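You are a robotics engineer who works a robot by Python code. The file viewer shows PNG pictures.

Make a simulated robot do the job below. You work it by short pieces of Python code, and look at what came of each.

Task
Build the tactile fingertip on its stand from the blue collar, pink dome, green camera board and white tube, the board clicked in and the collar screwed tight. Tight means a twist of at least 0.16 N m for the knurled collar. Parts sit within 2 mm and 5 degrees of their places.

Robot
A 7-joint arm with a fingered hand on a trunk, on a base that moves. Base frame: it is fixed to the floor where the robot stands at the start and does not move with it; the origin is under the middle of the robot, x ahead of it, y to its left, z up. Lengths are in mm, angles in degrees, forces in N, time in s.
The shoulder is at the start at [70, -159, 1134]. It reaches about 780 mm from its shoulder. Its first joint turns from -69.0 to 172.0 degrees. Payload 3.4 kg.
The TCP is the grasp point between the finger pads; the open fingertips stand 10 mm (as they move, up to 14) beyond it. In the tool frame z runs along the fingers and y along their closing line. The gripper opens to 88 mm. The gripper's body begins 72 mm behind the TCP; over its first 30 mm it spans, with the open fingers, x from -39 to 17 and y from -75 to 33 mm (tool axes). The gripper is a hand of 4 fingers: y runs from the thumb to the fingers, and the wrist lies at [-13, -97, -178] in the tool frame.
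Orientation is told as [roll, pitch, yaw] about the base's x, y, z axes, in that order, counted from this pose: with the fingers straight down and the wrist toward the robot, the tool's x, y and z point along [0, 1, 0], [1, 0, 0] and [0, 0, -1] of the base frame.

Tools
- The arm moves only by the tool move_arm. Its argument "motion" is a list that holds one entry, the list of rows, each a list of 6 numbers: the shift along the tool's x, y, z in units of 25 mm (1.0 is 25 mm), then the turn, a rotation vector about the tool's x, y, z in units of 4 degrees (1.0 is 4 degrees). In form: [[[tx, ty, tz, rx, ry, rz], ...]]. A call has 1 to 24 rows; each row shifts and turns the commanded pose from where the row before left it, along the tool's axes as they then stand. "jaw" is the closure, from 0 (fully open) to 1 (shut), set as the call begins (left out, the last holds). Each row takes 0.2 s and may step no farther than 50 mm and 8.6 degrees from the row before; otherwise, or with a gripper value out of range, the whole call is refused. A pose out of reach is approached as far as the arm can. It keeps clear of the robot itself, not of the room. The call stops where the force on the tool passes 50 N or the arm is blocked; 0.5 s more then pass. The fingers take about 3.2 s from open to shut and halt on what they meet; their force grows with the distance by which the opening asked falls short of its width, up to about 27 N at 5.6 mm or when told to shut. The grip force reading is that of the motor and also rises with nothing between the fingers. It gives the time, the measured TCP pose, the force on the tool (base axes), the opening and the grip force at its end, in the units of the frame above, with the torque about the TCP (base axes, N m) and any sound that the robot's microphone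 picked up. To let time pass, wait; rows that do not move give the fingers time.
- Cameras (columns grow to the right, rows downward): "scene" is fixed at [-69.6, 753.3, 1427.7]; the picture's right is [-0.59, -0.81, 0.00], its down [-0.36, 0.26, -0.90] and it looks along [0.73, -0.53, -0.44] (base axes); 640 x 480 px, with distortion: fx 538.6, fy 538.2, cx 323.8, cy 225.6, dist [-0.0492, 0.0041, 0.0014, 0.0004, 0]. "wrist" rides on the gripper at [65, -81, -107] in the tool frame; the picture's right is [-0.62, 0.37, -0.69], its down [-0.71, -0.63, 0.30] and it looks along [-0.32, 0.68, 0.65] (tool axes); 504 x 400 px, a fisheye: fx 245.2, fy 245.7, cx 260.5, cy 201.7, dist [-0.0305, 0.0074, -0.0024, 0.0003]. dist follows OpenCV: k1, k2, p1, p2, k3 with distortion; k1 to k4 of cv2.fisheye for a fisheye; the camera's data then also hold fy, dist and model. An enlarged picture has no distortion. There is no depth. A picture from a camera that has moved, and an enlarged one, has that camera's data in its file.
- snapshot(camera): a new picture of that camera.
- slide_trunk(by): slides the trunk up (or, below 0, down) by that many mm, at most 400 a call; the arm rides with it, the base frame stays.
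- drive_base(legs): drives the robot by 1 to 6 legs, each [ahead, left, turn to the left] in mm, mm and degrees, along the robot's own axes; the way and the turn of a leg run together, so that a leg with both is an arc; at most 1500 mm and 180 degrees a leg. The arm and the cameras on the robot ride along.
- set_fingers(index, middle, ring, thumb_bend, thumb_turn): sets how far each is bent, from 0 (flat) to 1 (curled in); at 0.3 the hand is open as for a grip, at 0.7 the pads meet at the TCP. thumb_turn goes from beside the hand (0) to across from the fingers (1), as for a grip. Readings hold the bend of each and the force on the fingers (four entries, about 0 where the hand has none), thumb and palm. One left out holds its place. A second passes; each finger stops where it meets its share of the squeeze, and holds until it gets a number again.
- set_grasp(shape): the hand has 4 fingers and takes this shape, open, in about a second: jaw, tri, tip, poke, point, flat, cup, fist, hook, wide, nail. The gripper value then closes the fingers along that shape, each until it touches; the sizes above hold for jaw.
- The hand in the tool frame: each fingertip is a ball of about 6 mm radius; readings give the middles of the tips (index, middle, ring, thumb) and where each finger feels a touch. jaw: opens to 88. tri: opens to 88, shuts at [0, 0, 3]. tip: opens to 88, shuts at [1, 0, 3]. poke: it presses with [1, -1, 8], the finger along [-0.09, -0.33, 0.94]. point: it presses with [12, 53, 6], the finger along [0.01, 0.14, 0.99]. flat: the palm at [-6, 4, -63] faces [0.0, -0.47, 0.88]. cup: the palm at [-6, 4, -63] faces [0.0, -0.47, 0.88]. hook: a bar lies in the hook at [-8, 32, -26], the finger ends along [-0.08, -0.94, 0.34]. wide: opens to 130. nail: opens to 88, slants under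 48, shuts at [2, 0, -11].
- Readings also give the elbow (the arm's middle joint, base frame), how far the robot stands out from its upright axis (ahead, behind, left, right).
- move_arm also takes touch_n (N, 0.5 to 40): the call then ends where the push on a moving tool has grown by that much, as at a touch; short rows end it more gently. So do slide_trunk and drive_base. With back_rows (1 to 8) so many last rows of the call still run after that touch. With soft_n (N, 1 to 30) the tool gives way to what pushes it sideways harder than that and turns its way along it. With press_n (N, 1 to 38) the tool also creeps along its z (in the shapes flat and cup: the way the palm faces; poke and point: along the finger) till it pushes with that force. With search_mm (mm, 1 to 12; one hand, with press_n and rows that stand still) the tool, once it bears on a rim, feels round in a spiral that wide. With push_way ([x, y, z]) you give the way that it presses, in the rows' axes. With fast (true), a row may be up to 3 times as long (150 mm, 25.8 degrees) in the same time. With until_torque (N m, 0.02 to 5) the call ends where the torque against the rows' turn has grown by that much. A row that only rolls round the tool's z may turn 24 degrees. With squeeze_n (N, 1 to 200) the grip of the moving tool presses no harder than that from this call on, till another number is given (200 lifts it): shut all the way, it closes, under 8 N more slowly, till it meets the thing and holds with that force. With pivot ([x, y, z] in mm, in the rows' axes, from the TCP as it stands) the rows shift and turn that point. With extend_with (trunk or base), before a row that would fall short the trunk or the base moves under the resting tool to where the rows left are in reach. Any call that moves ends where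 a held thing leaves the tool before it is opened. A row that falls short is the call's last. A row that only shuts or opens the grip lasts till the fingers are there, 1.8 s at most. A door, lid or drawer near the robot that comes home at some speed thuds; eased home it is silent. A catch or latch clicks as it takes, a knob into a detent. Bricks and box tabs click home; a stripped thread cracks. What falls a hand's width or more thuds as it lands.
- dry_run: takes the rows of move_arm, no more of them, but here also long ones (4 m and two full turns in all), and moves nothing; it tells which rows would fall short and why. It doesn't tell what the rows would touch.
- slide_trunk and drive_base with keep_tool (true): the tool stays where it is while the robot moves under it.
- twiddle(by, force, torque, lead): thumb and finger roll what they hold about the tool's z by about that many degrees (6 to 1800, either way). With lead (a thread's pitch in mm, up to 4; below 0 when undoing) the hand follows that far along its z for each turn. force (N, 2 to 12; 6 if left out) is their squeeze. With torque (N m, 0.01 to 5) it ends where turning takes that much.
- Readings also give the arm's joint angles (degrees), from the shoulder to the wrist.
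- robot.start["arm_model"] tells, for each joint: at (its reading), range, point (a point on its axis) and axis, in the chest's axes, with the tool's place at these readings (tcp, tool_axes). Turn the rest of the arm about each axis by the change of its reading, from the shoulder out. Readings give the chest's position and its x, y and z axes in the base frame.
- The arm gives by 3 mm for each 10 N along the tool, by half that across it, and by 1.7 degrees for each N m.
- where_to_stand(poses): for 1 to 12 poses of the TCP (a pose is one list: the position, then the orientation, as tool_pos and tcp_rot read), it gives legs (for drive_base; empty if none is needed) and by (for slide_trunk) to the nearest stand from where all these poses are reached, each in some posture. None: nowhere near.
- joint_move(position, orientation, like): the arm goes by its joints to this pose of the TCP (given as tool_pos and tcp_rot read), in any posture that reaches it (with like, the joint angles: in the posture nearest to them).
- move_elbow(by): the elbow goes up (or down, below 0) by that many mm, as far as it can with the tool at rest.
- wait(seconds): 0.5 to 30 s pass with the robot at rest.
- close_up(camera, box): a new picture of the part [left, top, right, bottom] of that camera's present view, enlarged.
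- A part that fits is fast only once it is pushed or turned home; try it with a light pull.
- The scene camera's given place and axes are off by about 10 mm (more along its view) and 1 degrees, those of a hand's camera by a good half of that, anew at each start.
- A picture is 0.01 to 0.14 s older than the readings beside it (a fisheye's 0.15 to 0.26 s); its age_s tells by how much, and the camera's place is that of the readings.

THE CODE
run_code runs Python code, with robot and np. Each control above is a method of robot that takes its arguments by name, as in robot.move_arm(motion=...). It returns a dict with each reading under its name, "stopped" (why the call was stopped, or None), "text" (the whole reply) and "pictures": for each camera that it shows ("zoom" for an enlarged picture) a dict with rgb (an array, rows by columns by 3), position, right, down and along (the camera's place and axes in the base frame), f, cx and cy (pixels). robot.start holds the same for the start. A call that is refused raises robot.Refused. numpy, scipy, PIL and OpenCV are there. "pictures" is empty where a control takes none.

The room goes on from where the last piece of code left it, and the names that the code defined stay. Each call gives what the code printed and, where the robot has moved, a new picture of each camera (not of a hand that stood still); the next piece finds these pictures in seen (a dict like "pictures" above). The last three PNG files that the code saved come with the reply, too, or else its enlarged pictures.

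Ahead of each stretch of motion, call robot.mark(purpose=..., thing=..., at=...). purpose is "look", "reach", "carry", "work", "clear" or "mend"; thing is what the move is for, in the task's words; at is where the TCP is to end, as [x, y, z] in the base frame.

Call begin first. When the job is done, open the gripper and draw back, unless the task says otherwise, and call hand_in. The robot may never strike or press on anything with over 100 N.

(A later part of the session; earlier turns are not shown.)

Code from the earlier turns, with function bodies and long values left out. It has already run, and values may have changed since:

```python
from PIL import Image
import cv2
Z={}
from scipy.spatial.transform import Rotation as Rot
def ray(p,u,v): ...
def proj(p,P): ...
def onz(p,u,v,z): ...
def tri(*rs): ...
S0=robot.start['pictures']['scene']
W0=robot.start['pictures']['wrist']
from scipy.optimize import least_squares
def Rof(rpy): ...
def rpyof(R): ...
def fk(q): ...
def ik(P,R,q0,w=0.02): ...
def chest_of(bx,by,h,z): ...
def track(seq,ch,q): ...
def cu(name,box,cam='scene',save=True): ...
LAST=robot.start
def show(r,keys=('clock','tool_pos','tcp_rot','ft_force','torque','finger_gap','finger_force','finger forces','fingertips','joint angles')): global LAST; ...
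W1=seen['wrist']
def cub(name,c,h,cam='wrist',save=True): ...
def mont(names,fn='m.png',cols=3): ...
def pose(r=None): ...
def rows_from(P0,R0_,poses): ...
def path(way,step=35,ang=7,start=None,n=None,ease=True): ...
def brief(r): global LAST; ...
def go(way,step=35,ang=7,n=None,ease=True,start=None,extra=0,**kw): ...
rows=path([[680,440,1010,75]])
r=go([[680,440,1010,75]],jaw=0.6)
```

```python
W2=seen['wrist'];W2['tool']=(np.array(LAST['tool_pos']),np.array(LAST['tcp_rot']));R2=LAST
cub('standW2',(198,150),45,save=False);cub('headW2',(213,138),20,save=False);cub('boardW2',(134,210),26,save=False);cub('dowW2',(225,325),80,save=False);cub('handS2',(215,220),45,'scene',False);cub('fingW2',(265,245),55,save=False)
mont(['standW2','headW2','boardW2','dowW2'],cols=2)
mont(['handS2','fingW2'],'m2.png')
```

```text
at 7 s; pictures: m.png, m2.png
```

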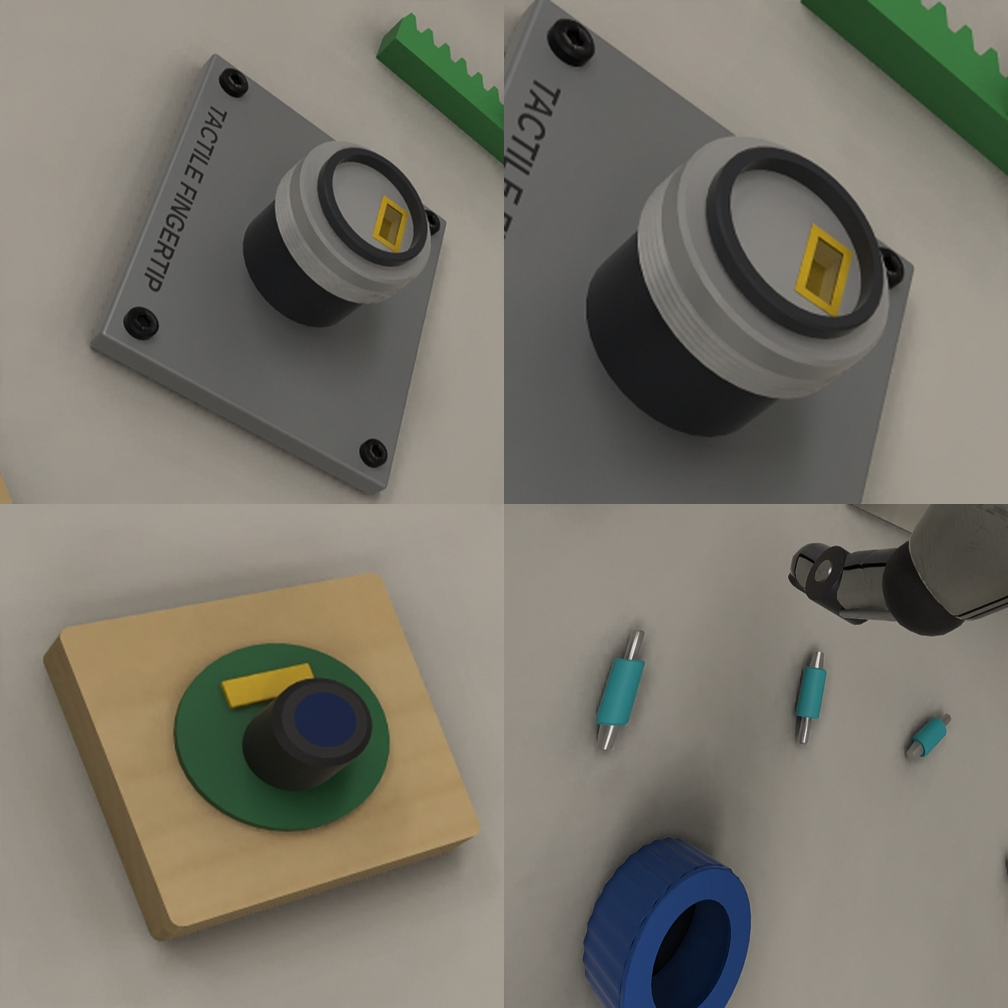

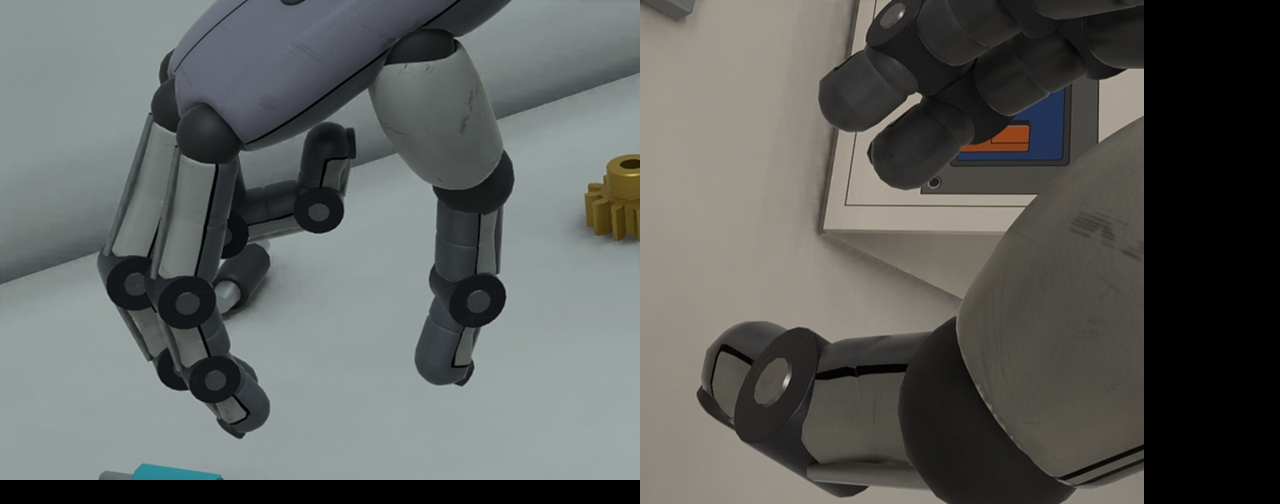

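```python
for n in ['wdome','rackW','fing','stand','stand2','board','board2','collar','tube','dome','rackS']:
    Z[n]['tool']=(np.array(robot.start['tool_pos']),np.array(robot.start['tcp_rot']));Z[n]['cam']='wrist' if n in('wdome','rackW','fing') else 'scene'
OBS={
'sB':[('stand',415,134),('standW2',376,453)],'sC':[('stand',540,259),('standW2',144,323)],'sD':[('stand',197,425),('standW2',236,81)],
'k1':[('stand2',201,180),('headW2',349,251)],'k2':[('stand2',331,123),('headW2',332,316)],'k3':[('stand2',361,157),('headW2',291,291)],'k4':[('stand2',231,214),('headW2',310,225)],
'lens':[('board2',306,127),('boardW2',325,215)],
'w1':[('board2',188,118),('boardW2',481,329)],'w2':[('board2',556,146),('boardW2',176,425)],'w3':[('board2',447,392),('boardW2',62,124)],'w4':[('board2',63,358),('boardW2',381,67)],
'collar':[('collar',313,143),('collarW1',293,229)],'tube':[('tube',318,189),('tubeW1',329,137)],
'r1':[('rackS',83,279),('rackW1',304,115)],'r2':[('rackS',279,376),('rackW',135,328),('rackW1',95,358)],'r3':[('rackS',565,234),('rackW',311,465)],'r4':[('rackW',378,441),('rackW1',489,272)],
'h1':[('rackS',251,210),('rackW',229,330),('rackW1',281,290)],'h2':[('rackS',407,140),('rackW',316,405),('rackW1',404,382)],
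'gear':[('farS',286,247),('farW1',354,67),('rackW',392,282)],'p1':[('farS',444,297),('farW1',298,221),('rackW',374,327)],'p2':[('farS',569,320),('farW1',247,366),('rackW',354,354)],
'dome':[('dome',320,267),('wdome',300,291)],
}
TIPS=[('handS2',440,361,[-0.3,-23.7,1.8]),('handS2',246,409,[6.8,22.5,3.2]),('handS1',401,422,[0.4,-49.8,2]),('handS1',179,384,[5.3,48.9,1.3]),('handS1',235,364,[-23.4,49.8,-.5]),('handS0',430,356,[0.4,-49.8,2]),
('fingW2',213,98,[6.8,22.5,3.2]),('fingW2',263,156,[-7.5,23.4,4.0])]
def key(p): return tuple(np.round(p['position'],1))
CAL={'s':np.zeros(6),'w':np.zeros(6),'v':{}}
def cc(p,cal=None):
    if isinstance(p,str): p=Z[p]
    cal=cal or CAL
    A=np.stack([p['right'],p['down'],p['along']],1);o=np.array(p['position'],float)
    sc=abs(o[2]-1427.7)<.5
    c=cal['s'] if sc else cal['w']
    o=o+A@c[:3];A=A@Rot.from_rotvec(np.radians(c[3:])).as_matrix()
    if not sc and key(p) in cal['v']:
        v=cal['v'][key(p)];Rv=Rot.from_rotvec(np.radians(v[3:])).as_matrix();t=p['tool'][0]
        o=t+Rv@(o-t)+v[:3];A=Rv@A
    q=dict(p);q.update(position=o,right=A[:,0],down=A[:,1],along=A[:,2]);return q
def BA(sv=(0.3,0.06),verbose=True):
    global CAL,PTS
    names=list(OBS);views=sorted({key(Z[o[0]]) for n in names for o in OBS[n] if Z[o[0]]['cam']=='wrist'})
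    X0=[tri(*[ray(cc(o[0]),o[1],o[2]) for o in OBS[n]])[0] for n in names]
    def un(x): return {'s':x[:6],'w':x[6:12],'v':{k:x[12+6*i:18+6*i] for i,k in enumerate(views)}},x[12+6*len(views):].reshape(-1,3)
    def f(x,pr=False):
        cal,X=un(x);r=[cal['s']/[8,8,14,.8,.8,.8],cal['w']/[4,4,7,.5,.5,.5]]
        for k in views: r.append(cal['v'][k]/([sv[0]]*3+[sv[1]]*3))
        C={}
        def g(n):
            if n not in C: C[n]=cc(n,cal)
            return C[n]
        for n,P in zip(names,X):
            e=[proj(g(o[0]),P)[0]-o[1:3] for o in OBS[n]];r+=[a/1.5 for a in e]
            if pr: print(n,P,np.round(np.ravel(e),1))
        for n,u,v,t in TIPS:
            P=Z[n]['tool'][0]+Rof(Z[n]['tool'][1])@t
            q=cc(n,{'s':cal['s'],'w':cal['w'],'v':{}})
            e=proj(q,P)[0]-[u,v];r.append(e/3)
            if pr: print(n,e)
        return np.concatenate(r)
    x0=np.r_[CAL['s'],CAL['w'],np.zeros(6*len(views)),np.ravel(X0)]
    s=least_squares(f,x0);CAL,X=un(s.x);PTS=dict(zip(names,X))
    sd=np.sqrt(np.diag(np.linalg.inv(s.jac.T@s.jac)))
    if verbose: f(s.x,True)
    print('cost',2*s.cost,'s',CAL['s'],sd[:6],'\nw',CAL['w'],sd[6:12]);print(CAL['v'])
BA()
```

```text
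sB [709.98 577.25 862.71] [ 1.   0.8  1.2 -0.4]
sC [637.27 568.05 862.32] [ 0.2  0.1  0.2 -0.1]
sD [625.12 661.01 862.7 ] [ 0.5  0.4  0.7 -0.2]
k1 [677.52 628.61 895.99] [-0.1 -0.1 -0.2  0.1]
k2 [679.29 612.74 896.18] [-0.2 -0.2 -0.4  0.1]
k3 [671.18 611.7  895.68] [ 0.1  0.1  0.2 -0. ]
k4 [669.34 627.54 895.67] [-0.1 -0.1 -0.2  0.1]
lens [626.3  482.33 877.29] [ 0.9  0.4  1.  -0.4]
w1 [655.53 484.84 861.8 ] [ 1.2  0.6  1.5 -0.7]
w2 [626.27 452.86 861.68] [ 0.6  0.2  0.6 -0.3]
w3 [594.21 482.62 861.54] [-2.2 -0.7 -2.2  1.2]
w4 [623.64 514.41 861.94] [-0.9 -0.4 -1.1  0.5]
collar [747.1  303.28 894.35] [ 1.3  0.1 -0.2 -1.9]
tube [647.08 146.41 877.32] [ 0.8 -0.3 -0.8 -1.6]
r1 [768.76 113.3  862.19] [-0.7  0.2  0.4  0.9]
r2 [678.04 102.01 861.89] [-0.  -0.1 -0.2  0.2  0.1 -0. ]
r3 [697.08 -45.38 861.56] [ 0.  0.  0. -0.]
r4 [787.73 -33.2  860.6 ] [-0.6  0.3  0.3 -0. ]
h1 [727.65  73.73 893.81] [ 0.2 -0.1 -0.4  0.2  0.1 -0.2]
h2 [737.71  -5.46 893.64] [-0.1  0.2 -0.3 -0.1  0.4  0.1]
gear [1015.79  184.02  874.53] [-0.6 -0.4 -0.6  0.6  0.6  0.1]
p1 [933.51 126.01 856.98] [-0.8 -0.4 -0.4  0.6  0.4  0.4]
p2 [865.25  84.83 857.1 ] [-0.4 -0.3 -0.2  0.2 -0.1  0.6]
dome [ 701.47 -157.29  860.3 ] [-0.3 -0.3 -0.3  0.6]
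handS2 [-0.69 -2.36]
handS2 [0.87 0.49]
handS1 [-2.95  2.1 ]
handS1 [-2.15 -0.69]
handS1 [-1.93  0.05]
handS0 [2.03 2.81]
fingW2 [-0.39  0.99]
fingW2 [2.11 0.76]
cost 31.78363582254189 s [-4.45  7.99 15.27  0.46 -0.49  0.06] [2.34 2.33 1.82 0.13 0.12 0.07] 
w [ 0.82  2.3  -3.8  -0.26  0.27 -0.03] [0.72 0.5  0.74 0.11 0.19 0.08]
{(np.float64(480.1), np.float64(-308.0), np.float64(1283.3)): array([-0.1 , -0.04, -0.08, -0.03,  0.03,  0.01]), (np.float64(596.5), np.float64(378.9), np.float64(1118.4)): array([-0.  , -0.06,  0.07, -0.  , -0.01,  0.03]), (np.float64(751.3), np.float64(255.8), np.float64(1284.5)): array([ 0.14,  0.22, -0.03,  0.04, -0.02, -0.04])}
at 7 s; pictures: none, as the robot has not moved
```

```python
robot.mark(purpose='reach',thing='green camera board',at=[626,482,876])
r=go([[626.3,482.3,945,137.3],[626.3,482.3,912,137.3]],jaw=0.68)
def lookat(name,P,half_mm,cam='wrist',save=False):
    p=cc(CUR(cam));uv=proj(p,P)[0];d=np.linalg.norm(np.array(P)-p['position'])
    return cub(name,uv,max(half_mm/d*p['f'],12),cam,save)
def CUR(cam):
    if cam=='scene': return S0
    p=robot.snapshot(camera='wrist')['pictures']['wrist'];p['tool']=(np.array(LAST['tool_pos']),np.array(LAST['tcp_rot']));return p
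R3=LAST
lookat('boardW3',[625,483.6,865],36);lookat('handS3',[625,483,895],65,'scene');cub('fingW3',(255,245),50,save=False);lookat('standW3',[660,610,875],65)
mont(['boardW3','fingW3','standW3','handS3'],cols=2)
```

```text
clock: 10.1 | tool_pos: [623.8, 483.0, 911.4] | tcp_rot: [0.1, 0.1, 137.5] | ft_force: [0.2, 0.8, -0.4] | torque: [0.0, -0.01, 0.0] | finger_gap: 28.5 | finger_force: 0.1 | finger forces: [0.1, 0.1, 0.1, 0.0, 0.0, 0.0] | fingertips: [[6.9, 20.1, 5.0], [-6.8, 19.6, 4.3], [-21.4, -5.7, -46.2], [0.1, -21.3, 2.1]] | joint angles: [109.4, 41.8, 56.7, 100.3, -38.3, -61.0, -88.0] | joints allow a turn about the tool's z of: [110.0, -120.0]
at 10 s; pictures: scene, wrist, m.png
```

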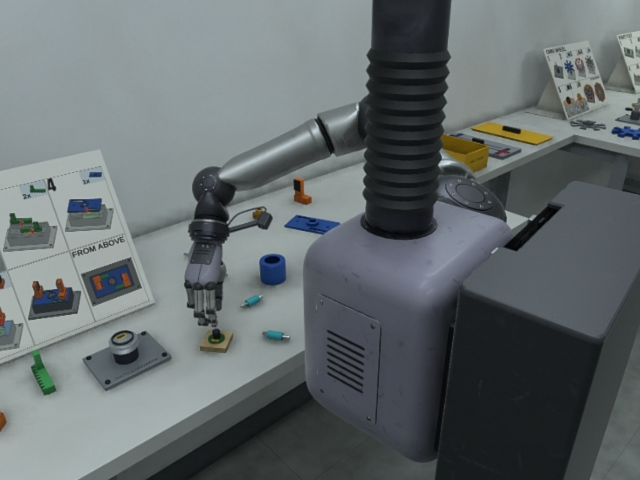

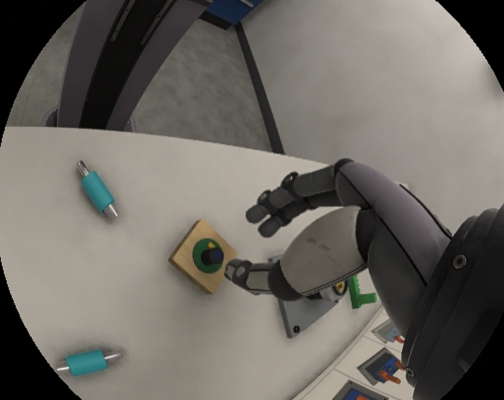

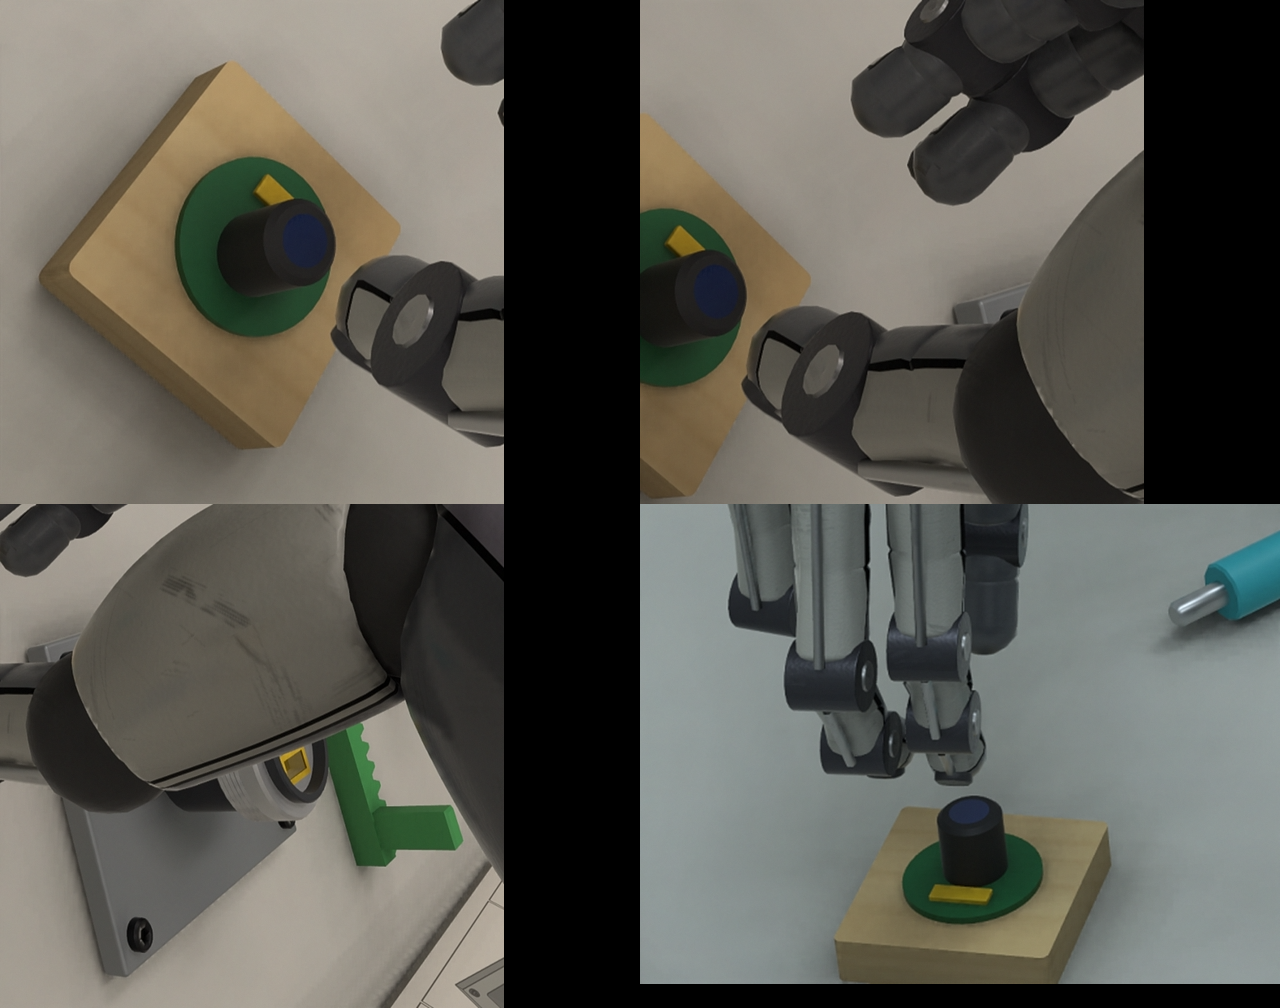

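```python
def blob(name,fn,near=None):
    im=Z[name]['rgb'].astype(float);m=fn(im[...,0],im[...,1],im[...,2]).astype(np.uint8)
    m=cv2.morphologyEx(m,cv2.MORPH_OPEN,np.ones((3,3)))
    n,l,st,c=cv2.connectedComponentsWithStats(m);i=1+np.argmax(st[1:,4]) if near is None else l[near[1],near[0]]
    return c[i],st[i,4]
bl=lambda r,g,b:(b-r>18)&(b-g>12)&(r<70)
OBS['lens']=[(n,*blob(n,bl)[0]) for n in ['board2','boardW2','boardW3']];print(OBS['lens'])
OBS['w2'].append(('boardW3',67,269));OBS['w3'].append(('boardW3',231,59));OBS['w4'].append(('boardW3',403,229));OBS['w1'].append(('boardW3',279,449))
OBS['sB'].append(('standW3',144,935-504))
TIPS+=[('fingW3',248,100,[6.9,20.1,5.0]),('fingW3',311,165,[-6.8,19.6,4.3])]
BA()
from scipy.ndimage import map_coordinates,gaussian_filter
def circ(c,r,a=None,R=None):
    a=np.radians(np.arange(0,360,4) if a is None else a)
    d=r*np.stack([np.cos(a),np.sin(a),0*a],1)
    return np.array(c,float)+(d if R is None else d@R.T)
def draw(name,curves,k=2,cols=[(255,0,0),(0,255,255),(255,255,0),(255,0,255),(0,255,0),(255,255,255)],gain=1.0):
    p=cc(name);im=cv2.resize(np.clip(Z[name]['rgb']*float(gain),0,255).astype(np.uint8),None,fx=k,fy=k,interpolation=cv2.INTER_CUBIC)
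    for i,c in enumerate(curves):
        for u,v in (proj(p,c)+.5)*k-.5:
            if abs(u)<1e4 and abs(v)<1e4: cv2.circle(im,(int(round(u)),int(round(v))),1,cols[i%len(cols)],-1)
    return im
def edgepts(name,P,rng=5,thr=2.0):
    p=cc(name);im=gaussian_filter(Z[name]['rgb'].astype(float),(.8,.8,0));uv=proj(p,P)
    t=np.gradient(uv,axis=0);nn=np.stack([t[:,1],-t[:,0]],1);nn/=np.linalg.norm(nn,axis=1)[:,None]
    s=np.arange(-rng,rng+.01,.25);out=[]
    for a,b in zip(uv,nn):
        q=a+s[:,None]*b
        if q.min()<1 or q[:,0].max()>im.shape[1]-2 or q[:,1].max()>im.shape[0]-2: continue
        v=np.stack([map_coordinates(im[...,c],[q[:,1],q[:,0]],order=1) for c in range(3)],1)
        g=np.linalg.norm(gaussian_filter(np.gradient(v,axis=0),(2,0)),axis=1)*4;i=np.argmax(g)
        if g[i]>thr and 0<i<len(s)-1: out.append(q[i])
    return np.array(out)
def fitcirc(obs,x0,fix={}):
    """obs: {name: pixel points}; horizontal circle cx,cy,z,r"""
    rs=[ray(cc(n),u,v) for n,pp in obs.items() for u,v in pp];O=np.array([r[0] for r in rs]);D=np.array([r[1] for r in rs])
    def f(x):
        Q=O+D*((x[2]-O[:,2])/D[:,2])[:,None]
        return np.r_[np.hypot(Q[:,0]-x[0],Q[:,1]-x[1])-x[3]]
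    free=[i for i in range(4) if i not in fix];x=np.array(x0,float)
    for i in fix: x[i]=fix[i]
    def g(y):
        x[free]=y;return f(x)
    s=least_squares(g,x[free].copy(),loss='soft_l1',f_scale=.15);s=least_squares(g,s.x,loss='cauchy',f_scale=.15);g(s.x)
    return x.copy(),round(float(np.median(abs(s.fun))),3),len(O)
def contour(name,fn,fill=True):
    im=gaussian_filter(Z[name]['rgb'].astype(float),(.8,.8,0));im=cv2.resize(im,None,fx=3,fy=3,interpolation=cv2.INTER_LINEAR)
    m=fn(im[...,0],im[...,1],im[...,2]).astype(np.uint8)
    cs,_=cv2.findContours(m,cv2.RETR_EXTERNAL,cv2.CHAIN_APPROX_NONE);c=max(cs,key=cv2.contourArea)[:,0]
    return (c[::max(1,len(c)//120)]+.5)/3-.5
V=['board2','boardW2','boardW3']
print('blue',fitcirc({n:contour(n,bl) for n in V},[*PTS['lens'],4]))
L=PTS['lens'];Wc=np.mean([PTS['w%d'%i] for i in range(1,5)],0);print(Wc)
cv=[circ(L,4),circ(L-[0,0,1.2],6.5),circ([*L[:2],Wc[2]+1.6],6.5),circ(Wc+[0,0,1.6],14)]
mont([draw(n,cv,gain=1.5) for n in ['board2','boardW3']],cols=2)
```

```text
[('board2', np.float64(305.2932917316693), np.float64(126.6232449297972)), ('boardW2', np.float64(324.80632863133815), np.float64(215.27144491040792)), ('boardW3', np.float64(304.30777716492), np.float64(240.04357418643133))]
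sB [710.82 577.97 860.67] [ 1.1  1.   0.2 -0.8  0.6  0.9]
sC [638.02 568.58 860.2 ] [ 0.2  0.1  0.2 -0.1]
sD [625.87 661.92 860.32] [ 0.7  0.6  1.1 -0.3]
k1 [678.24 629.52 894.11] [ 0.  0.  0. -0.]
k2 [680.01 613.58 894.34] [-0.2 -0.2 -0.3  0.1]
k3 [671.87 612.51 893.82] [ 0.2  0.2  0.4 -0.1]
k4 [670.03 628.42 893.77] [ 0.1  0.1  0.2 -0. ]
lens [627.02 482.45 875.28] [ 1.4  0.9  1.   0.7  1.6 -0.2]
w1 [656.3  485.04 859.78] [ 1.1  0.5  0.4 -0.5  0.7  0.7]
w2 [626.9  452.97 859.8 ] [-0.3 -0.3  0.1 -0.9 -1.   0.1]
w3 [594.9  482.67 859.36] [-2.6 -0.4 -2.   2.6  0.7 -1.4]
w4 [624.5  514.64 859.71] [-1.3 -0.3 -0.8  2.   0.5 -1.5]
collar [747.97 303.1  892.82] [ 1.2  0.1 -0.1 -1.7]
tube [647.58 145.58 875.86] [ 0.7 -0.3 -0.8 -1.5]
r1 [769.82 112.37 860.55] [-0.5  0.1  0.3  0.6]
r2 [678.7  100.84 860.22] [ 0.5  0.1 -0.5 -0.3  0.3 -0.3]
r3 [697.68 -46.49 860.24] [ 0.  0.  0. -0.]
r4 [788.7  -34.7  859.99] [ 0.1 -0.  -0.   0. ]
h1 [728.47  72.63 892.34] [ 0.6 -0.  -0.3 -0.2  0.  -0.5]
h2 [738.49  -6.7  892.44] [ 0.4 -0.2  0.  -0.2 -0.3 -0.4]
gear [1018.3   183.38  872.32] [-0.4 -0.1 -0.7  0.5  1.4 -0.5]
p1 [935.49 125.05 854.95] [-0.4 -0.3 -0.7  0.4  1.2 -0.1]
p2 [866.8   83.69 855.3 ] [-0.  -0.4 -0.5 -0.1  0.5  0.2]
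dome [ 701.97 -158.31  859.25] [-0.6 -0.6 -0.6  1.2]
handS2 [ 0.28 -5.56]
handS2 [ 2.42 -3.05]
handS1 [-2.34  1.8 ]
handS1 [-0.73 -1.07]
handS1 [-0.6  -0.29]
handS0 [-0.69  3.4 ]
fingW2 [0.9  8.41]
fingW2 [3.06 8.1 ]
fingW3 [-3.07 -9.6 ]
fingW3 [-5.41 -8.29]
cost 104.84924033657825 s [-2.98  8.08 12.55  0.42 -0.57  0.02] [2.15 2.21 1.7  0.13 0.12 0.06] 
w [ 0.06  0.63 -3.52 -0.42  0.44 -0.28] [0.56 0.38 0.56 0.1  0.16 0.08]
{(np.float64(480.1), np.float64(-308.0), np.float64(1283.3)): array([-0.08, -0.04, -0.01, -0.  ,  0.01, -0.01]), (np.float64(596.5), np.float64(378.9), np.float64(1118.4)): array([ 0.3 , -0.83, -0.26, -0.08, -0.05,  0.04]), (np.float64(641.0), np.float64(380.7), np.float64(1017.4)): array([-0.28,  0.42,  0.6 ,  0.02,  0.01, -0.  ]), (np.float64(751.3), np.float64(255.8), np.float64(1284.5)): array([ 0.2 ,  0.37, -0.14,  0.09, -0.04, -0.03])}
blue (array([626.98, 482.46, 875.32,   3.98]), 0.083, 389)
[625.65 483.83 859.66]
at 10 s; pictures: none, as the robot has not moved
```

```python
for n in ['wdome','collarW1','fingW2','fingW3']:
    p=Z[n];R=Rof(p['tool'][1]);A=np.stack([p['right'],p['down'],p['along']],1)
    print(n,R.T@(p['position']-p['tool'][0]),np.degrees(Rot.from_matrix(R.T@A).as_rotvec()))
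for p in [W0,W1,W2]: print(p['position'])
print(R2['pictures']['wrist']['position'],R3['pictures']['wrist']['position'],Z['fingW3']['position'])
for r in [R2,R3]:
    p=r['pictures']['wrist'];R=Rof(r['tcp_rot']);A=np.stack([p['right'],p['down'],p['along']],1)
    print(R.T@(p['position']-r['tool_pos']),np.degrees(Rot.from_matrix(R.T@A).as_rotvec()))
r=robot.snapshot(camera='wrist');print(r['text'],r.keys())
```

```text
wdome [  64.58  -78.79 -107.84] [-44.89  43.69 128.54]
collarW1 [  66.35  -81.62 -110.2 ] [-44.99  43.82 128.41]
fingW2 [  66.16  -81.16 -107.21] [-44.9   43.66 128.5 ]
fingW3 [  63.99  -81.98 -105.75] [-44.97  43.78 128.61]
[ 480.1 -308.  1283.3]
[ 751.3  255.8 1284.5]
[ 596.5  378.9 1118.4]
Traceback (most recent call last):
  File "code16", line 6, in <module>
    print(R2['pictures']['wrist']['position'],R3['pictures']['wrist']['position'],Z['fingW3']['position'])
          ~~~~~~~~~~~~~~^^^^^^^^^
KeyError: 'wrist'
at 10 s; pictures: none, as the robot has not moved
```

View /workdir/runs/start0/m.png

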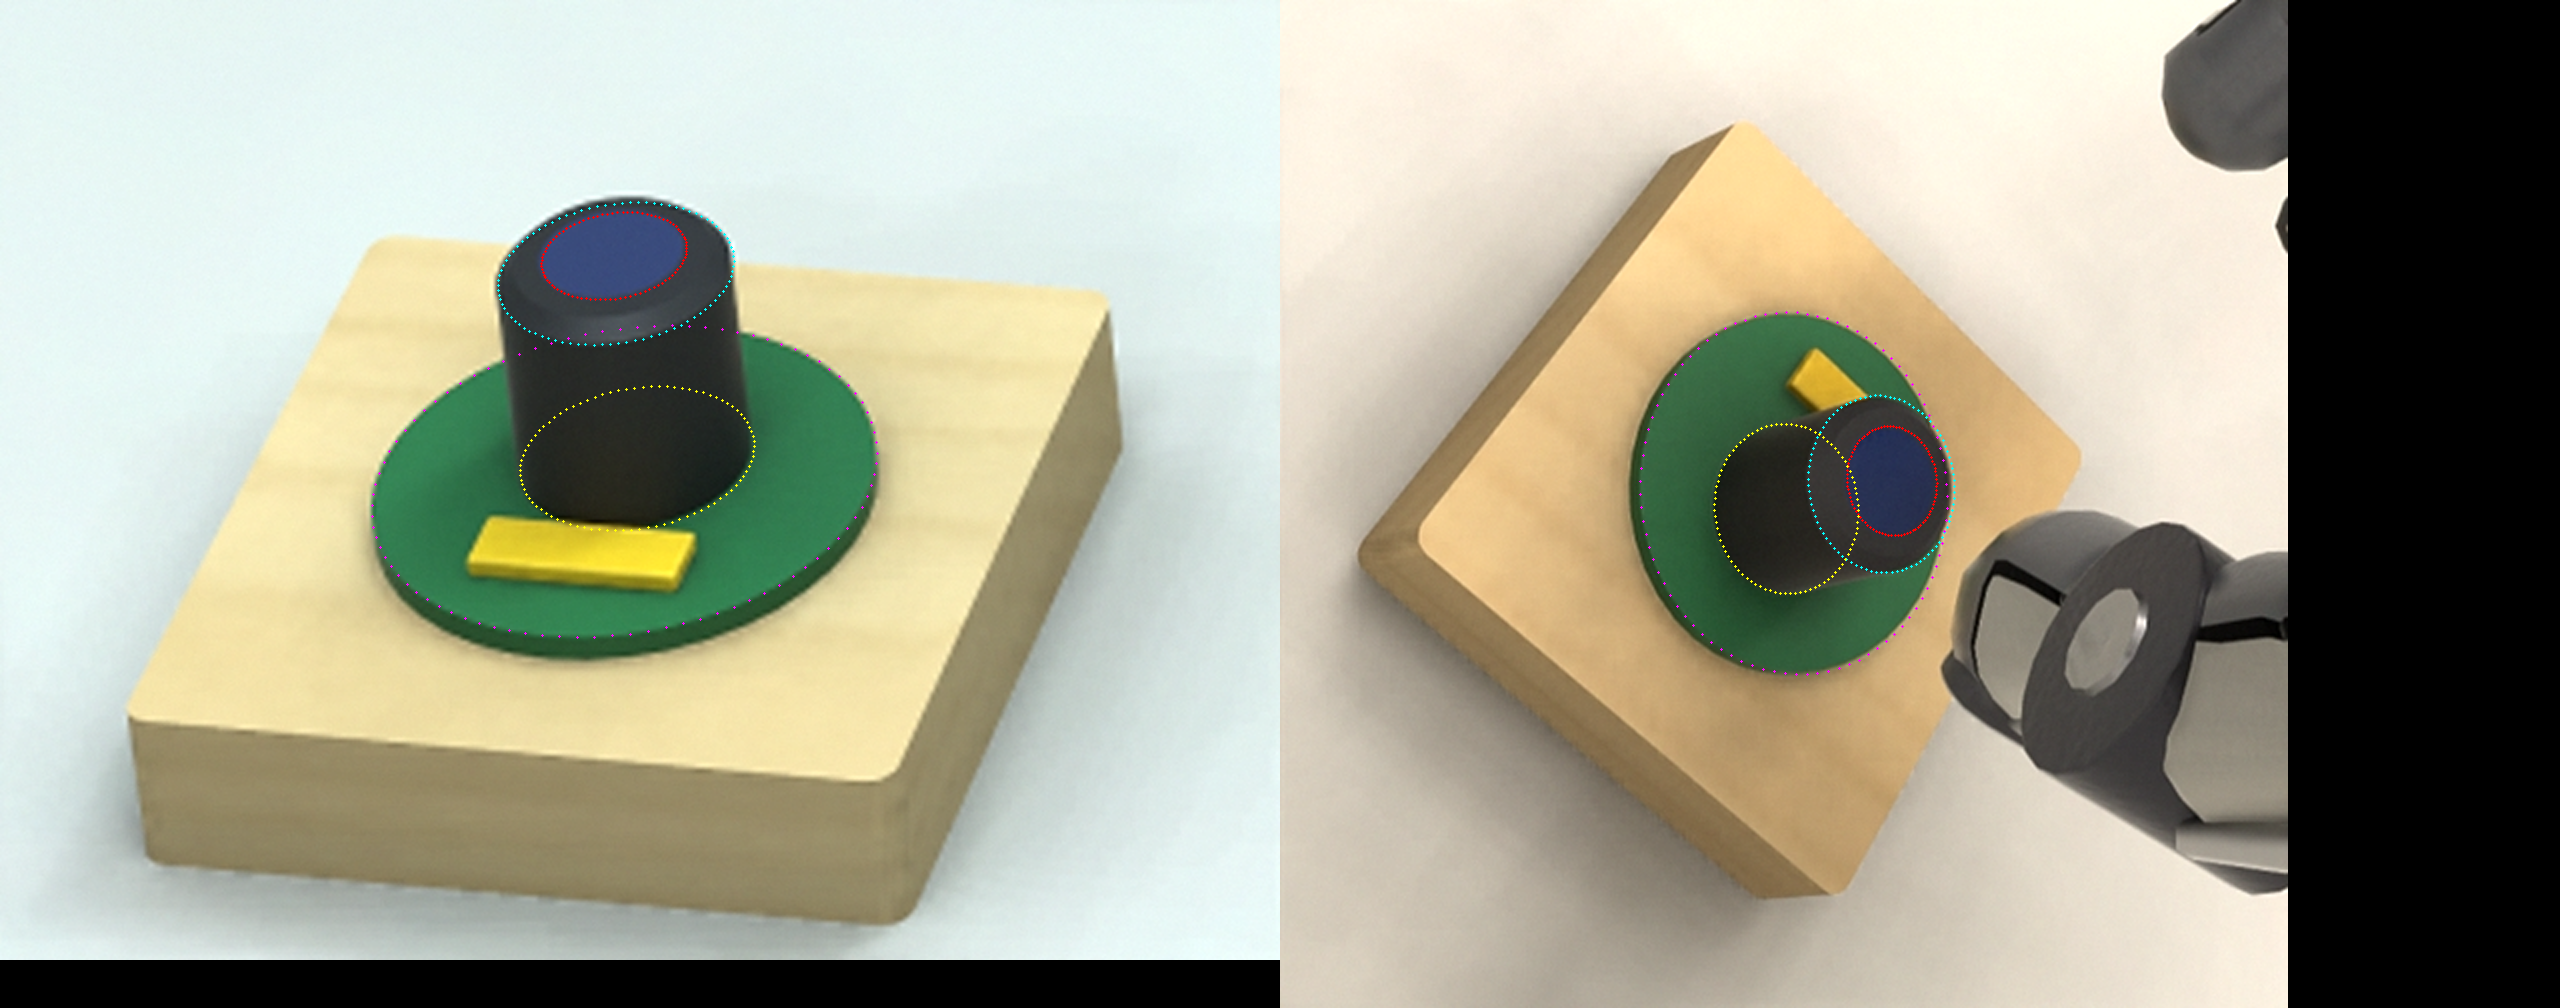

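```python
CT=np.array([65.2,-80.9,-107.4]);CR=Rot.from_rotvec(np.radians([-44.94,43.74,128.51])).as_matrix()
def toolfromcam(p):
    A=np.stack([p['right'],p['down'],p['along']],1);R=Rot.from_matrix(A@CR.T).as_matrix()
    return p['position']-R@CT,R
for n in ['wdome','collarW1','fingW2','fingW3']:
    P,R=toolfromcam(Z[n]);print(n,P,rpyof(R),Z[n]['tool'])
def rel(a,b): return a[1].T@(b[0]-a[0]),a[1].T@b[1]
def app(a,d): return a[0]+a[1]@d[0],a[1]@d[1]
T1=rel((np.array([847.2,215.0,1175.5]),Rof([.2,0,15.3])),(np.array([680,440,1010.]),Rof([0,0,75])))
T2=rel(pose(R2),(np.array([626.3,482.3,912]),Rof([0,0,137.3])))
c=toolfromcam(Z['collarW1']);c=app(c,T1);print(c[0],rpyof(c[1]));c=app(c,T2);print(c[0],rpyof(c[1]))
c=app(toolfromcam(Z['fingW2']),T2);print(c[0],rpyof(c[1]))
for i in range(2):
    r=robot.snapshot(camera='wrist');print(r['text'],r['pictures']['wrist']['position'])
print(robot.dry_run(motion=[[[0,0,0,0,0,0]]])['text'])
for r in [robot.start,R2,R3]:
    p,R,_=fk(np.array(r['joint angles']));Rc=np.array(r['chest axes']).T
    print(r['chest position'],Rc@p+r['chest position'],rpyof(Rc@R),r['robot x, y, heading'],r['trunk travel left (down, up)'])
```

```text
wdome [ 560.71 -372.77 1175.43] [0.23 0.15 0.  ] (array([ 558.7, -372.2, 1175.1]), array([0.2, 0.1, 0. ]))
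collarW1 [ 846.22  214.67 1176.66] [ 0.35  0.03 15.17] (array([ 847. ,  213.7, 1173.7]), array([ 0.4,  0.1, 15.1]))
fingW2 [ 680.16  440.2  1010.81] [ 0.2  -0.03 74.92] (array([ 681.2,  440.3, 1011.1]), array([ 0.2, -0.1, 74.9]))
fingW3 [625.49 483.18 909.75] [  0.14   0.07 137.4 ] (array([623.8, 483. , 911.4]), array([  0.1,   0.1, 137.5]))
[ 679.35  440.46 1011.91] [ 0.1  -0.12 74.87]
[624.65 482.48 912.71] [ -0.06   0.08 137.27]
[625.21 482.05 911.67] [  0.06   0.04 137.32]
taken [ 641.   380.7 1017.4]
taken [ 641.   380.7 1017.4]
every row is in reach
fingertips at the last pose, as now bent (base frame): [[604.0, 492.0, 908.0], [614.0, 502.0, 909.0], [642.0, 495.0, 958.0], [639.0, 469.0, 910.0]]
[0.4, -2.7, 1133.3] [ 559.23 -371.13 1176.21] [ 0.1   0.12 -0.02] [-0.7, 4.1, 0.0] [-756.0, 84.0]
[209.4, 426.6, 1133.8] [ 678.77  442.3  1012.01] [ 0.19  0.13 74.92] [208.7, 430.3, 15.1] [-756.0, 84.0]
[209.6, 426.8, 1133.8] [622.74 485.37 912.45] [  0.17   0.14 137.51] [208.7, 430.3, 15.1] [-756.0, 84.0]
at 10 s; pictures: scene, wrist
```

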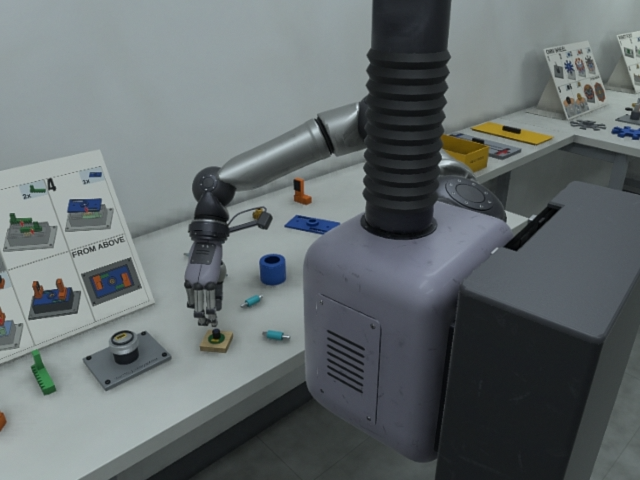

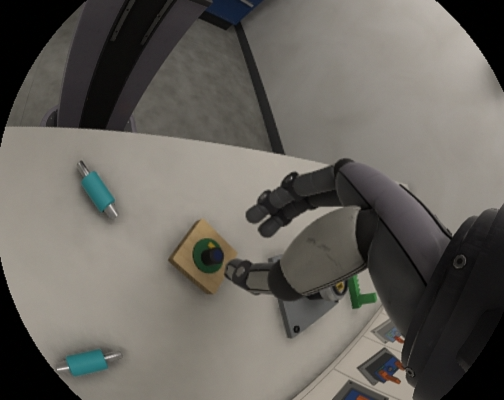

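```python
VIEW={}
def vkey(p): return tuple(np.round(p['tool'][0],1))
def addview(p):
    k=vkey(p)
    if k not in VIEW:
        Pc,Rc=toolfromcam(p);Rm=Rot.from_matrix(np.stack([Rc,Rof(p['tool'][1])])).mean().as_matrix()
        VIEW[k]={'P':(Pc+p['tool'][0])/2,'R':Rm}
    return k
for n,p in Z.items():
    if p.get('cam')=='wrist': addview(p)
CAL['v']={}
def vpose(k,cal=None):
    cal=cal or CAL
    if isinstance(k,str): k=vkey(Z[k])
    v=cal['v'].get(k,np.zeros(6))
    return VIEW[k]['P']+v[:3],Rot.from_rotvec(np.radians(v[3:])).as_matrix()@VIEW[k]['R']
def cc(p,cal=None):
    if isinstance(p,str): p=Z[p]
    cal=cal or CAL
    if abs(p['position'][2]-1427.7)<.5:
        A=np.stack([p['right'],p['down'],p['along']],1);o=np.array(p['position'],float);c=cal['s']
    else:
        P,R=vpose(addview(p),cal);A=R@CR;o=P+R@CT;c=cal['w']
    o=o+A@c[:3];A=A@Rot.from_rotvec(np.radians(c[3:])).as_matrix()
    q=dict(p);q.update(position=o,right=A[:,0],down=A[:,1],along=A[:,2]);return q
LINKS=[(vkey(Z['collarW1']),vkey(Z['fingW2']),T1,.8),(vkey(Z['fingW2']),vkey(Z['fingW3']),T2,.8)]
SIG={'w1':3,'w2':3,'w3':3,'w4':3,'dome':3}
LEVEL=[['sB','sC','sD','r1','r2','r3','r4'],['w1','w2','w3','w4'],['k1','k2','k3','k4'],['h1','h2'],['p1','p2']]
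def BA(verbose=True):
    global CAL,PTS
    names=list(OBS);views=sorted({vkey(Z[o[0]]) for n in names for o in OBS[n] if Z[o[0]]['cam']=='wrist'}|{vkey(Z[t[0]]) for t in TIPS})
    X0=[tri(*[ray(cc(o[0]),o[1],o[2]) for o in OBS[n]])[0] for n in names]
    def un(x): return {'s':x[:6],'w':x[6:12],'v':{k:x[12+6*i:18+6*i] for i,k in enumerate(views)}},x[12+6*len(views):].reshape(-1,3)
    def f(x,pr=False):
        cal,X=un(x);r=[cal['s']/[8,8,14,.8,.8,.8],cal['w']/[4,4,7,.5,.5,.5]]
        for k in views: r.append(cal['v'][k]/([.7]*3+[.06]*3))
        C={}
        def g(n):
            if n not in C: C[n]=cc(n,cal)
            return C[n]
        for n,P in zip(names,X):
            e=[proj(g(o[0]),P)[0]-o[1:3] for o in OBS[n]];r+=[a/SIG.get(n,1.2) for a in e]
            if pr: print(n,P,np.round(np.ravel(e),1))
        for n,u,v,t in TIPS:
            P,R=vpose(n,cal);e=proj(g(n),P+R@t)[0]-[u,v];r.append(e/3)
            if pr: print(n,e)
        for a,b,T,s in LINKS:
            e=app(vpose(a,cal),T)[0]-vpose(b,cal)[0];r.append(e/s)
            if pr: print('link',e)
        for l in LEVEL:
            z=np.array([X[names.index(n),2] for n in l]);r.append((z-z.mean())/.3)
        return np.concatenate(r)
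    x0=np.r_[CAL['s'],CAL['w'],np.ravel([CAL['v'].get(k,np.zeros(6)) for k in views]),np.ravel(X0)]
    s=least_squares(f,x0,max_nfev=8);old=CAL['v'];CAL,X=un(s.x);CAL['v']={**old,**CAL['v']};PTS=dict(zip(names,X))
    sd=np.sqrt(np.diag(np.linalg.inv(s.jac.T@s.jac)))
    if verbose: f(s.x,True)
    print('cost',2*s.cost,'s',CAL['s'],sd[:6],'\nw',CAL['w'],sd[6:12])
    for k in views: print(np.array(k),vpose(k)[0],rpyof(vpose(k)[1]),CAL['v'][k])
BA()
P,R=vpose('boardW3');print('lens in tool',R.T@(PTS['lens']-P))
```

```text
sB [710.76 577.9  860.16] [ 0.7  0.8  0.8 -0.7 -0.3  0.4]
sC [637.69 568.35 860.03] [-0.1 -0.3 -0.1 -0.2]
sD [625.71 661.83 860.05] [ 0.3  0.1  0.5 -0.3]
k1 [678.22 629.36 893.65] [-0.1  0.  -0.2  0.2]
k2 [679.99 613.4  893.82] [-0.3  0.2 -0.4  0.5]
k3 [671.76 612.31 893.46] [ 0.1 -0.1  0.2 -0.3]
k4 [669.94 628.25 893.42] [-0.  -0.3 -0.1 -0.3]
lens [626.61 482.17 875.17] [ 0.5  0.5  0.5  0.9  1.1 -0.5]
w1 [655.94 484.79 859.49] [ 0.4  0.3  0.7  0.2  0.2 -0.3]
w2 [626.47 452.69 859.53] [-1.3  0.2 -0.7  0.5 -0.7 -0.1]
w3 [594.43 482.38 859.41] [-4.  -1.7 -3.7  2.8  1.  -1.3]
w4 [624.11 514.39 859.51] [-2.2 -0.5 -1.6  2.3 -0.2 -1.5]
collar [747.5  302.81 892.39] [ 1.7  0.1 -0.2 -2.5]
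tube [647.18 145.35 875.56] [ 0.1 -0.1 -0.1 -0.3]
r1 [768.86 112.72 860.16] [-0.5  0.6  0.5  0.7]
r2 [678.02 101.3  860.12] [-0.7  0.3  0.2  0.2  0.3  0.7]
r3 [696.69 -45.97 860.12] [-0.   0.2  0.2 -0. ]
r4 [787.45 -33.43 860.04] [-0.6 -0.6  0.6  0.2]
h1 [727.62  73.21 892.21] [-0.2  0.2 -0.2 -0.   0.3  0.2]
h2 [737.55  -5.89 892.19] [-0.3  0.3 -0.1 -0.3  0.5  0.4]
gear [1016.67  183.75  871.7 ] [ 0.6 -0.2 -0.6 -0.8  0.7  0.1]
p1 [933.75 125.62 854.79] [ 0.3 -0.6 -0.6 -0.4  0.4  0.1]
p2 [865.38  84.28 854.85] [ 0.4 -0.1 -0.3 -0.5 -0.   0.6]
dome [ 700.97 -157.64  859.04] [-0.3 -0.2 -0.2  0.5]
handS2 [ 1.02 -2.19]
handS2 [3.42 0.65]
handS1 [-4.74 -1.14]
handS1 [-2.92 -4.87]
handS1 [-2.63 -4.17]
handS0 [-1.02  0.96]
fingW2 [-0.28  1.23]
fingW2 [2.16 1.1 ]
fingW3 [-2.46 -0.57]
fingW3 [-5.07  0.17]
link [-0.4   0.55 -0.17]
link [ 1.43 -1.79 -0.58]
cost 61.74657905791971 s [-1.08  5.22 11.86  0.25 -0.65 -0.04] [2.34 2.27 1.92 0.13 0.13 0.07] 
w [-0.59  1.45 -3.69 -0.42  0.4  -0.14] [0.47 0.39 0.58 0.1  0.12 0.08]
[ 558.7 -372.2 1175.1] [ 559.61 -372.71 1175.44] [ 0.2   0.13 -0.02] [-0.1  -0.22  0.18 -0.01  0.   -0.02]
[623.8 483.  911.4] [624.32 483.52 911.71] [  0.12   0.07 137.44] [-0.33  0.43  1.14  0.    0.01 -0.01]
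[ 681.2  440.3 1011.1] [ 680.67  439.88 1010.28] [ 0.18 -0.04 74.94] [-0.01 -0.37 -0.67 -0.03 -0.01  0.03]
[ 847.   213.7 1173.7] [ 847.03  214.34 1174.59] [ 0.41  0.03 15.12] [ 0.42  0.16 -0.6   0.04 -0.02 -0.01]
lens in tool [-0.63 -2.55 36.55]
at 10 s; pictures: none, as the robot has not moved
```

```python
K=np.mean([PTS['k%d'%i] for i in range(1,5)],0);SC=(PTS['sB']+PTS['sD'])/2;print(K,SC)
for a,b in [('sC','sB'),('sC','sD'),('k3','k4'),('k2','k1')]:
    d=PTS[b]-PTS[a];print(np.degrees(np.arctan2(d[1],d[0])),np.linalg.norm(d))
Wc=np.mean([PTS['w%d'%i] for i in range(1,5)],0);print(Wc,PTS['lens']-Wc)
for a,b in [('w2','w3'),('w1','w4'),('w2','w1'),('w3','w4')]:
    d=PTS[b]-PTS[a];print(np.degrees(np.arctan2(d[1],d[0])),np.linalg.norm(d))
zf=K[2]-.1
cv=[circ([*SC[:2],zf],15),circ([*SC[:2],zf+4],15),circ([*SC[:2],zf+4],17.2),circ([*SC[:2],zf],18),circ([*SC[:2],zf],22)]
def sv(ims,fn='m.png',cols=2): mont(ims,fn,cols)
sv([draw('stand2',cv,gain=1.6)],'a.png');sv([draw('headW2',cv,gain=1.6)],'b.png')
```

```text
[674.98 620.83 893.59] [668.24 619.87 860.11]
7.447170432946857 73.68623351473514
97.30550813852263 94.24254589434003
96.49416129174796 16.035567743888876
96.34849190580724 16.063067739320584
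[625.24 483.56 859.49] [ 1.37 -1.4  15.68]
137.19205148683787 43.684612487603346
137.08211158967453 43.47011608835156
47.443354179907516 43.572012527581784
47.16146210766483 43.65509271260658
at 10 s; pictures: a.png, b.png
```

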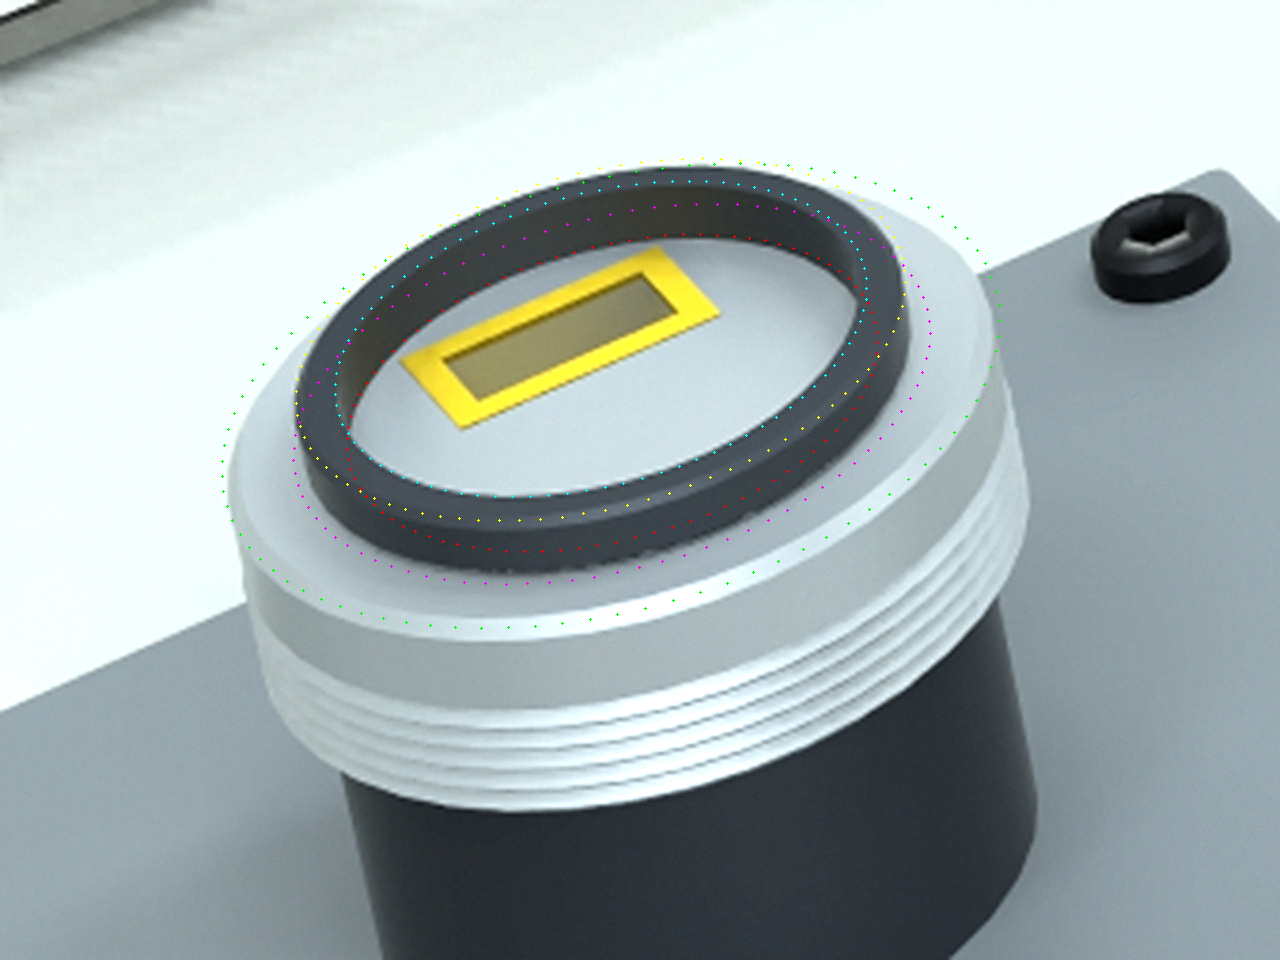

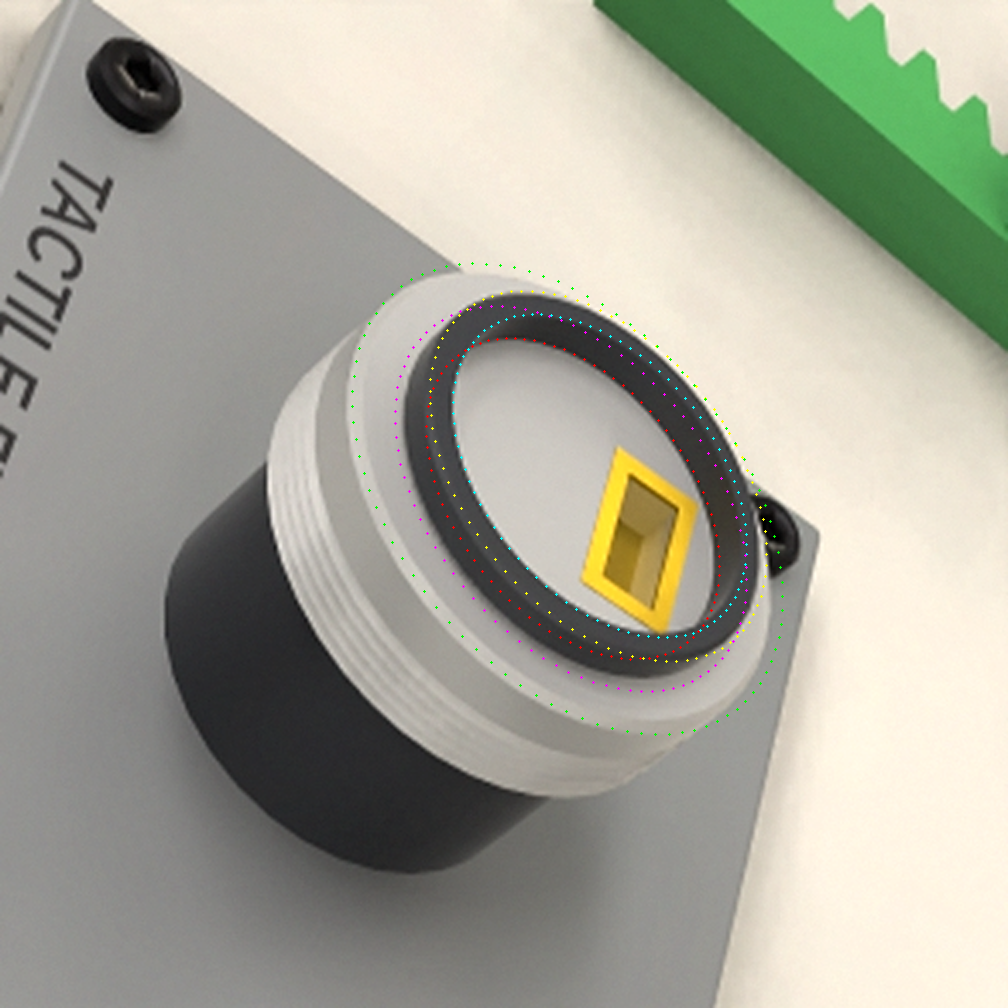

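```python
EST=vpose('boardW3')
L=PTS['lens'].copy()
r=go([[L[0]+.2,L[1]-.2,895,137.2],[L[0]+.2,L[1]-.2,873.8,137.2]],start=EST,step=12,jaw=0.74)
R4=LAST
lookat('boardW4',[625,483.6,868],32);lookat('handS4',[625,483,875],40,'scene')
sv(['boardW4','handS4'])
```

```text
clock: 11.5 | tool_pos: [627.5, 482.5, 875.1] | tcp_rot: [0.1, 0.2, 137.5] | ft_force: [-1.2, 0.2, -0.4] | torque: [0.01, -0.02, 0.02] | finger_gap: 20.7 | finger_force: 0.1 | finger forces: [0.0, 0.0, 0.0, 0.0, 0.1, 0.0] | fingertips: [[7.3, 17.9, 2.4], [-7.4, 16.8, 3.7], [-20.9, -6.1, -46.7], [0.0, -17.5, 3.2]] | joint angles: [105.0, 40.5, 55.1, 98.1, -39.4, -57.9, -91.1] | joints allow a turn about the tool's z of: [110.0, -120.0]
at 12 s; pictures: scene, wrist, m.png
```

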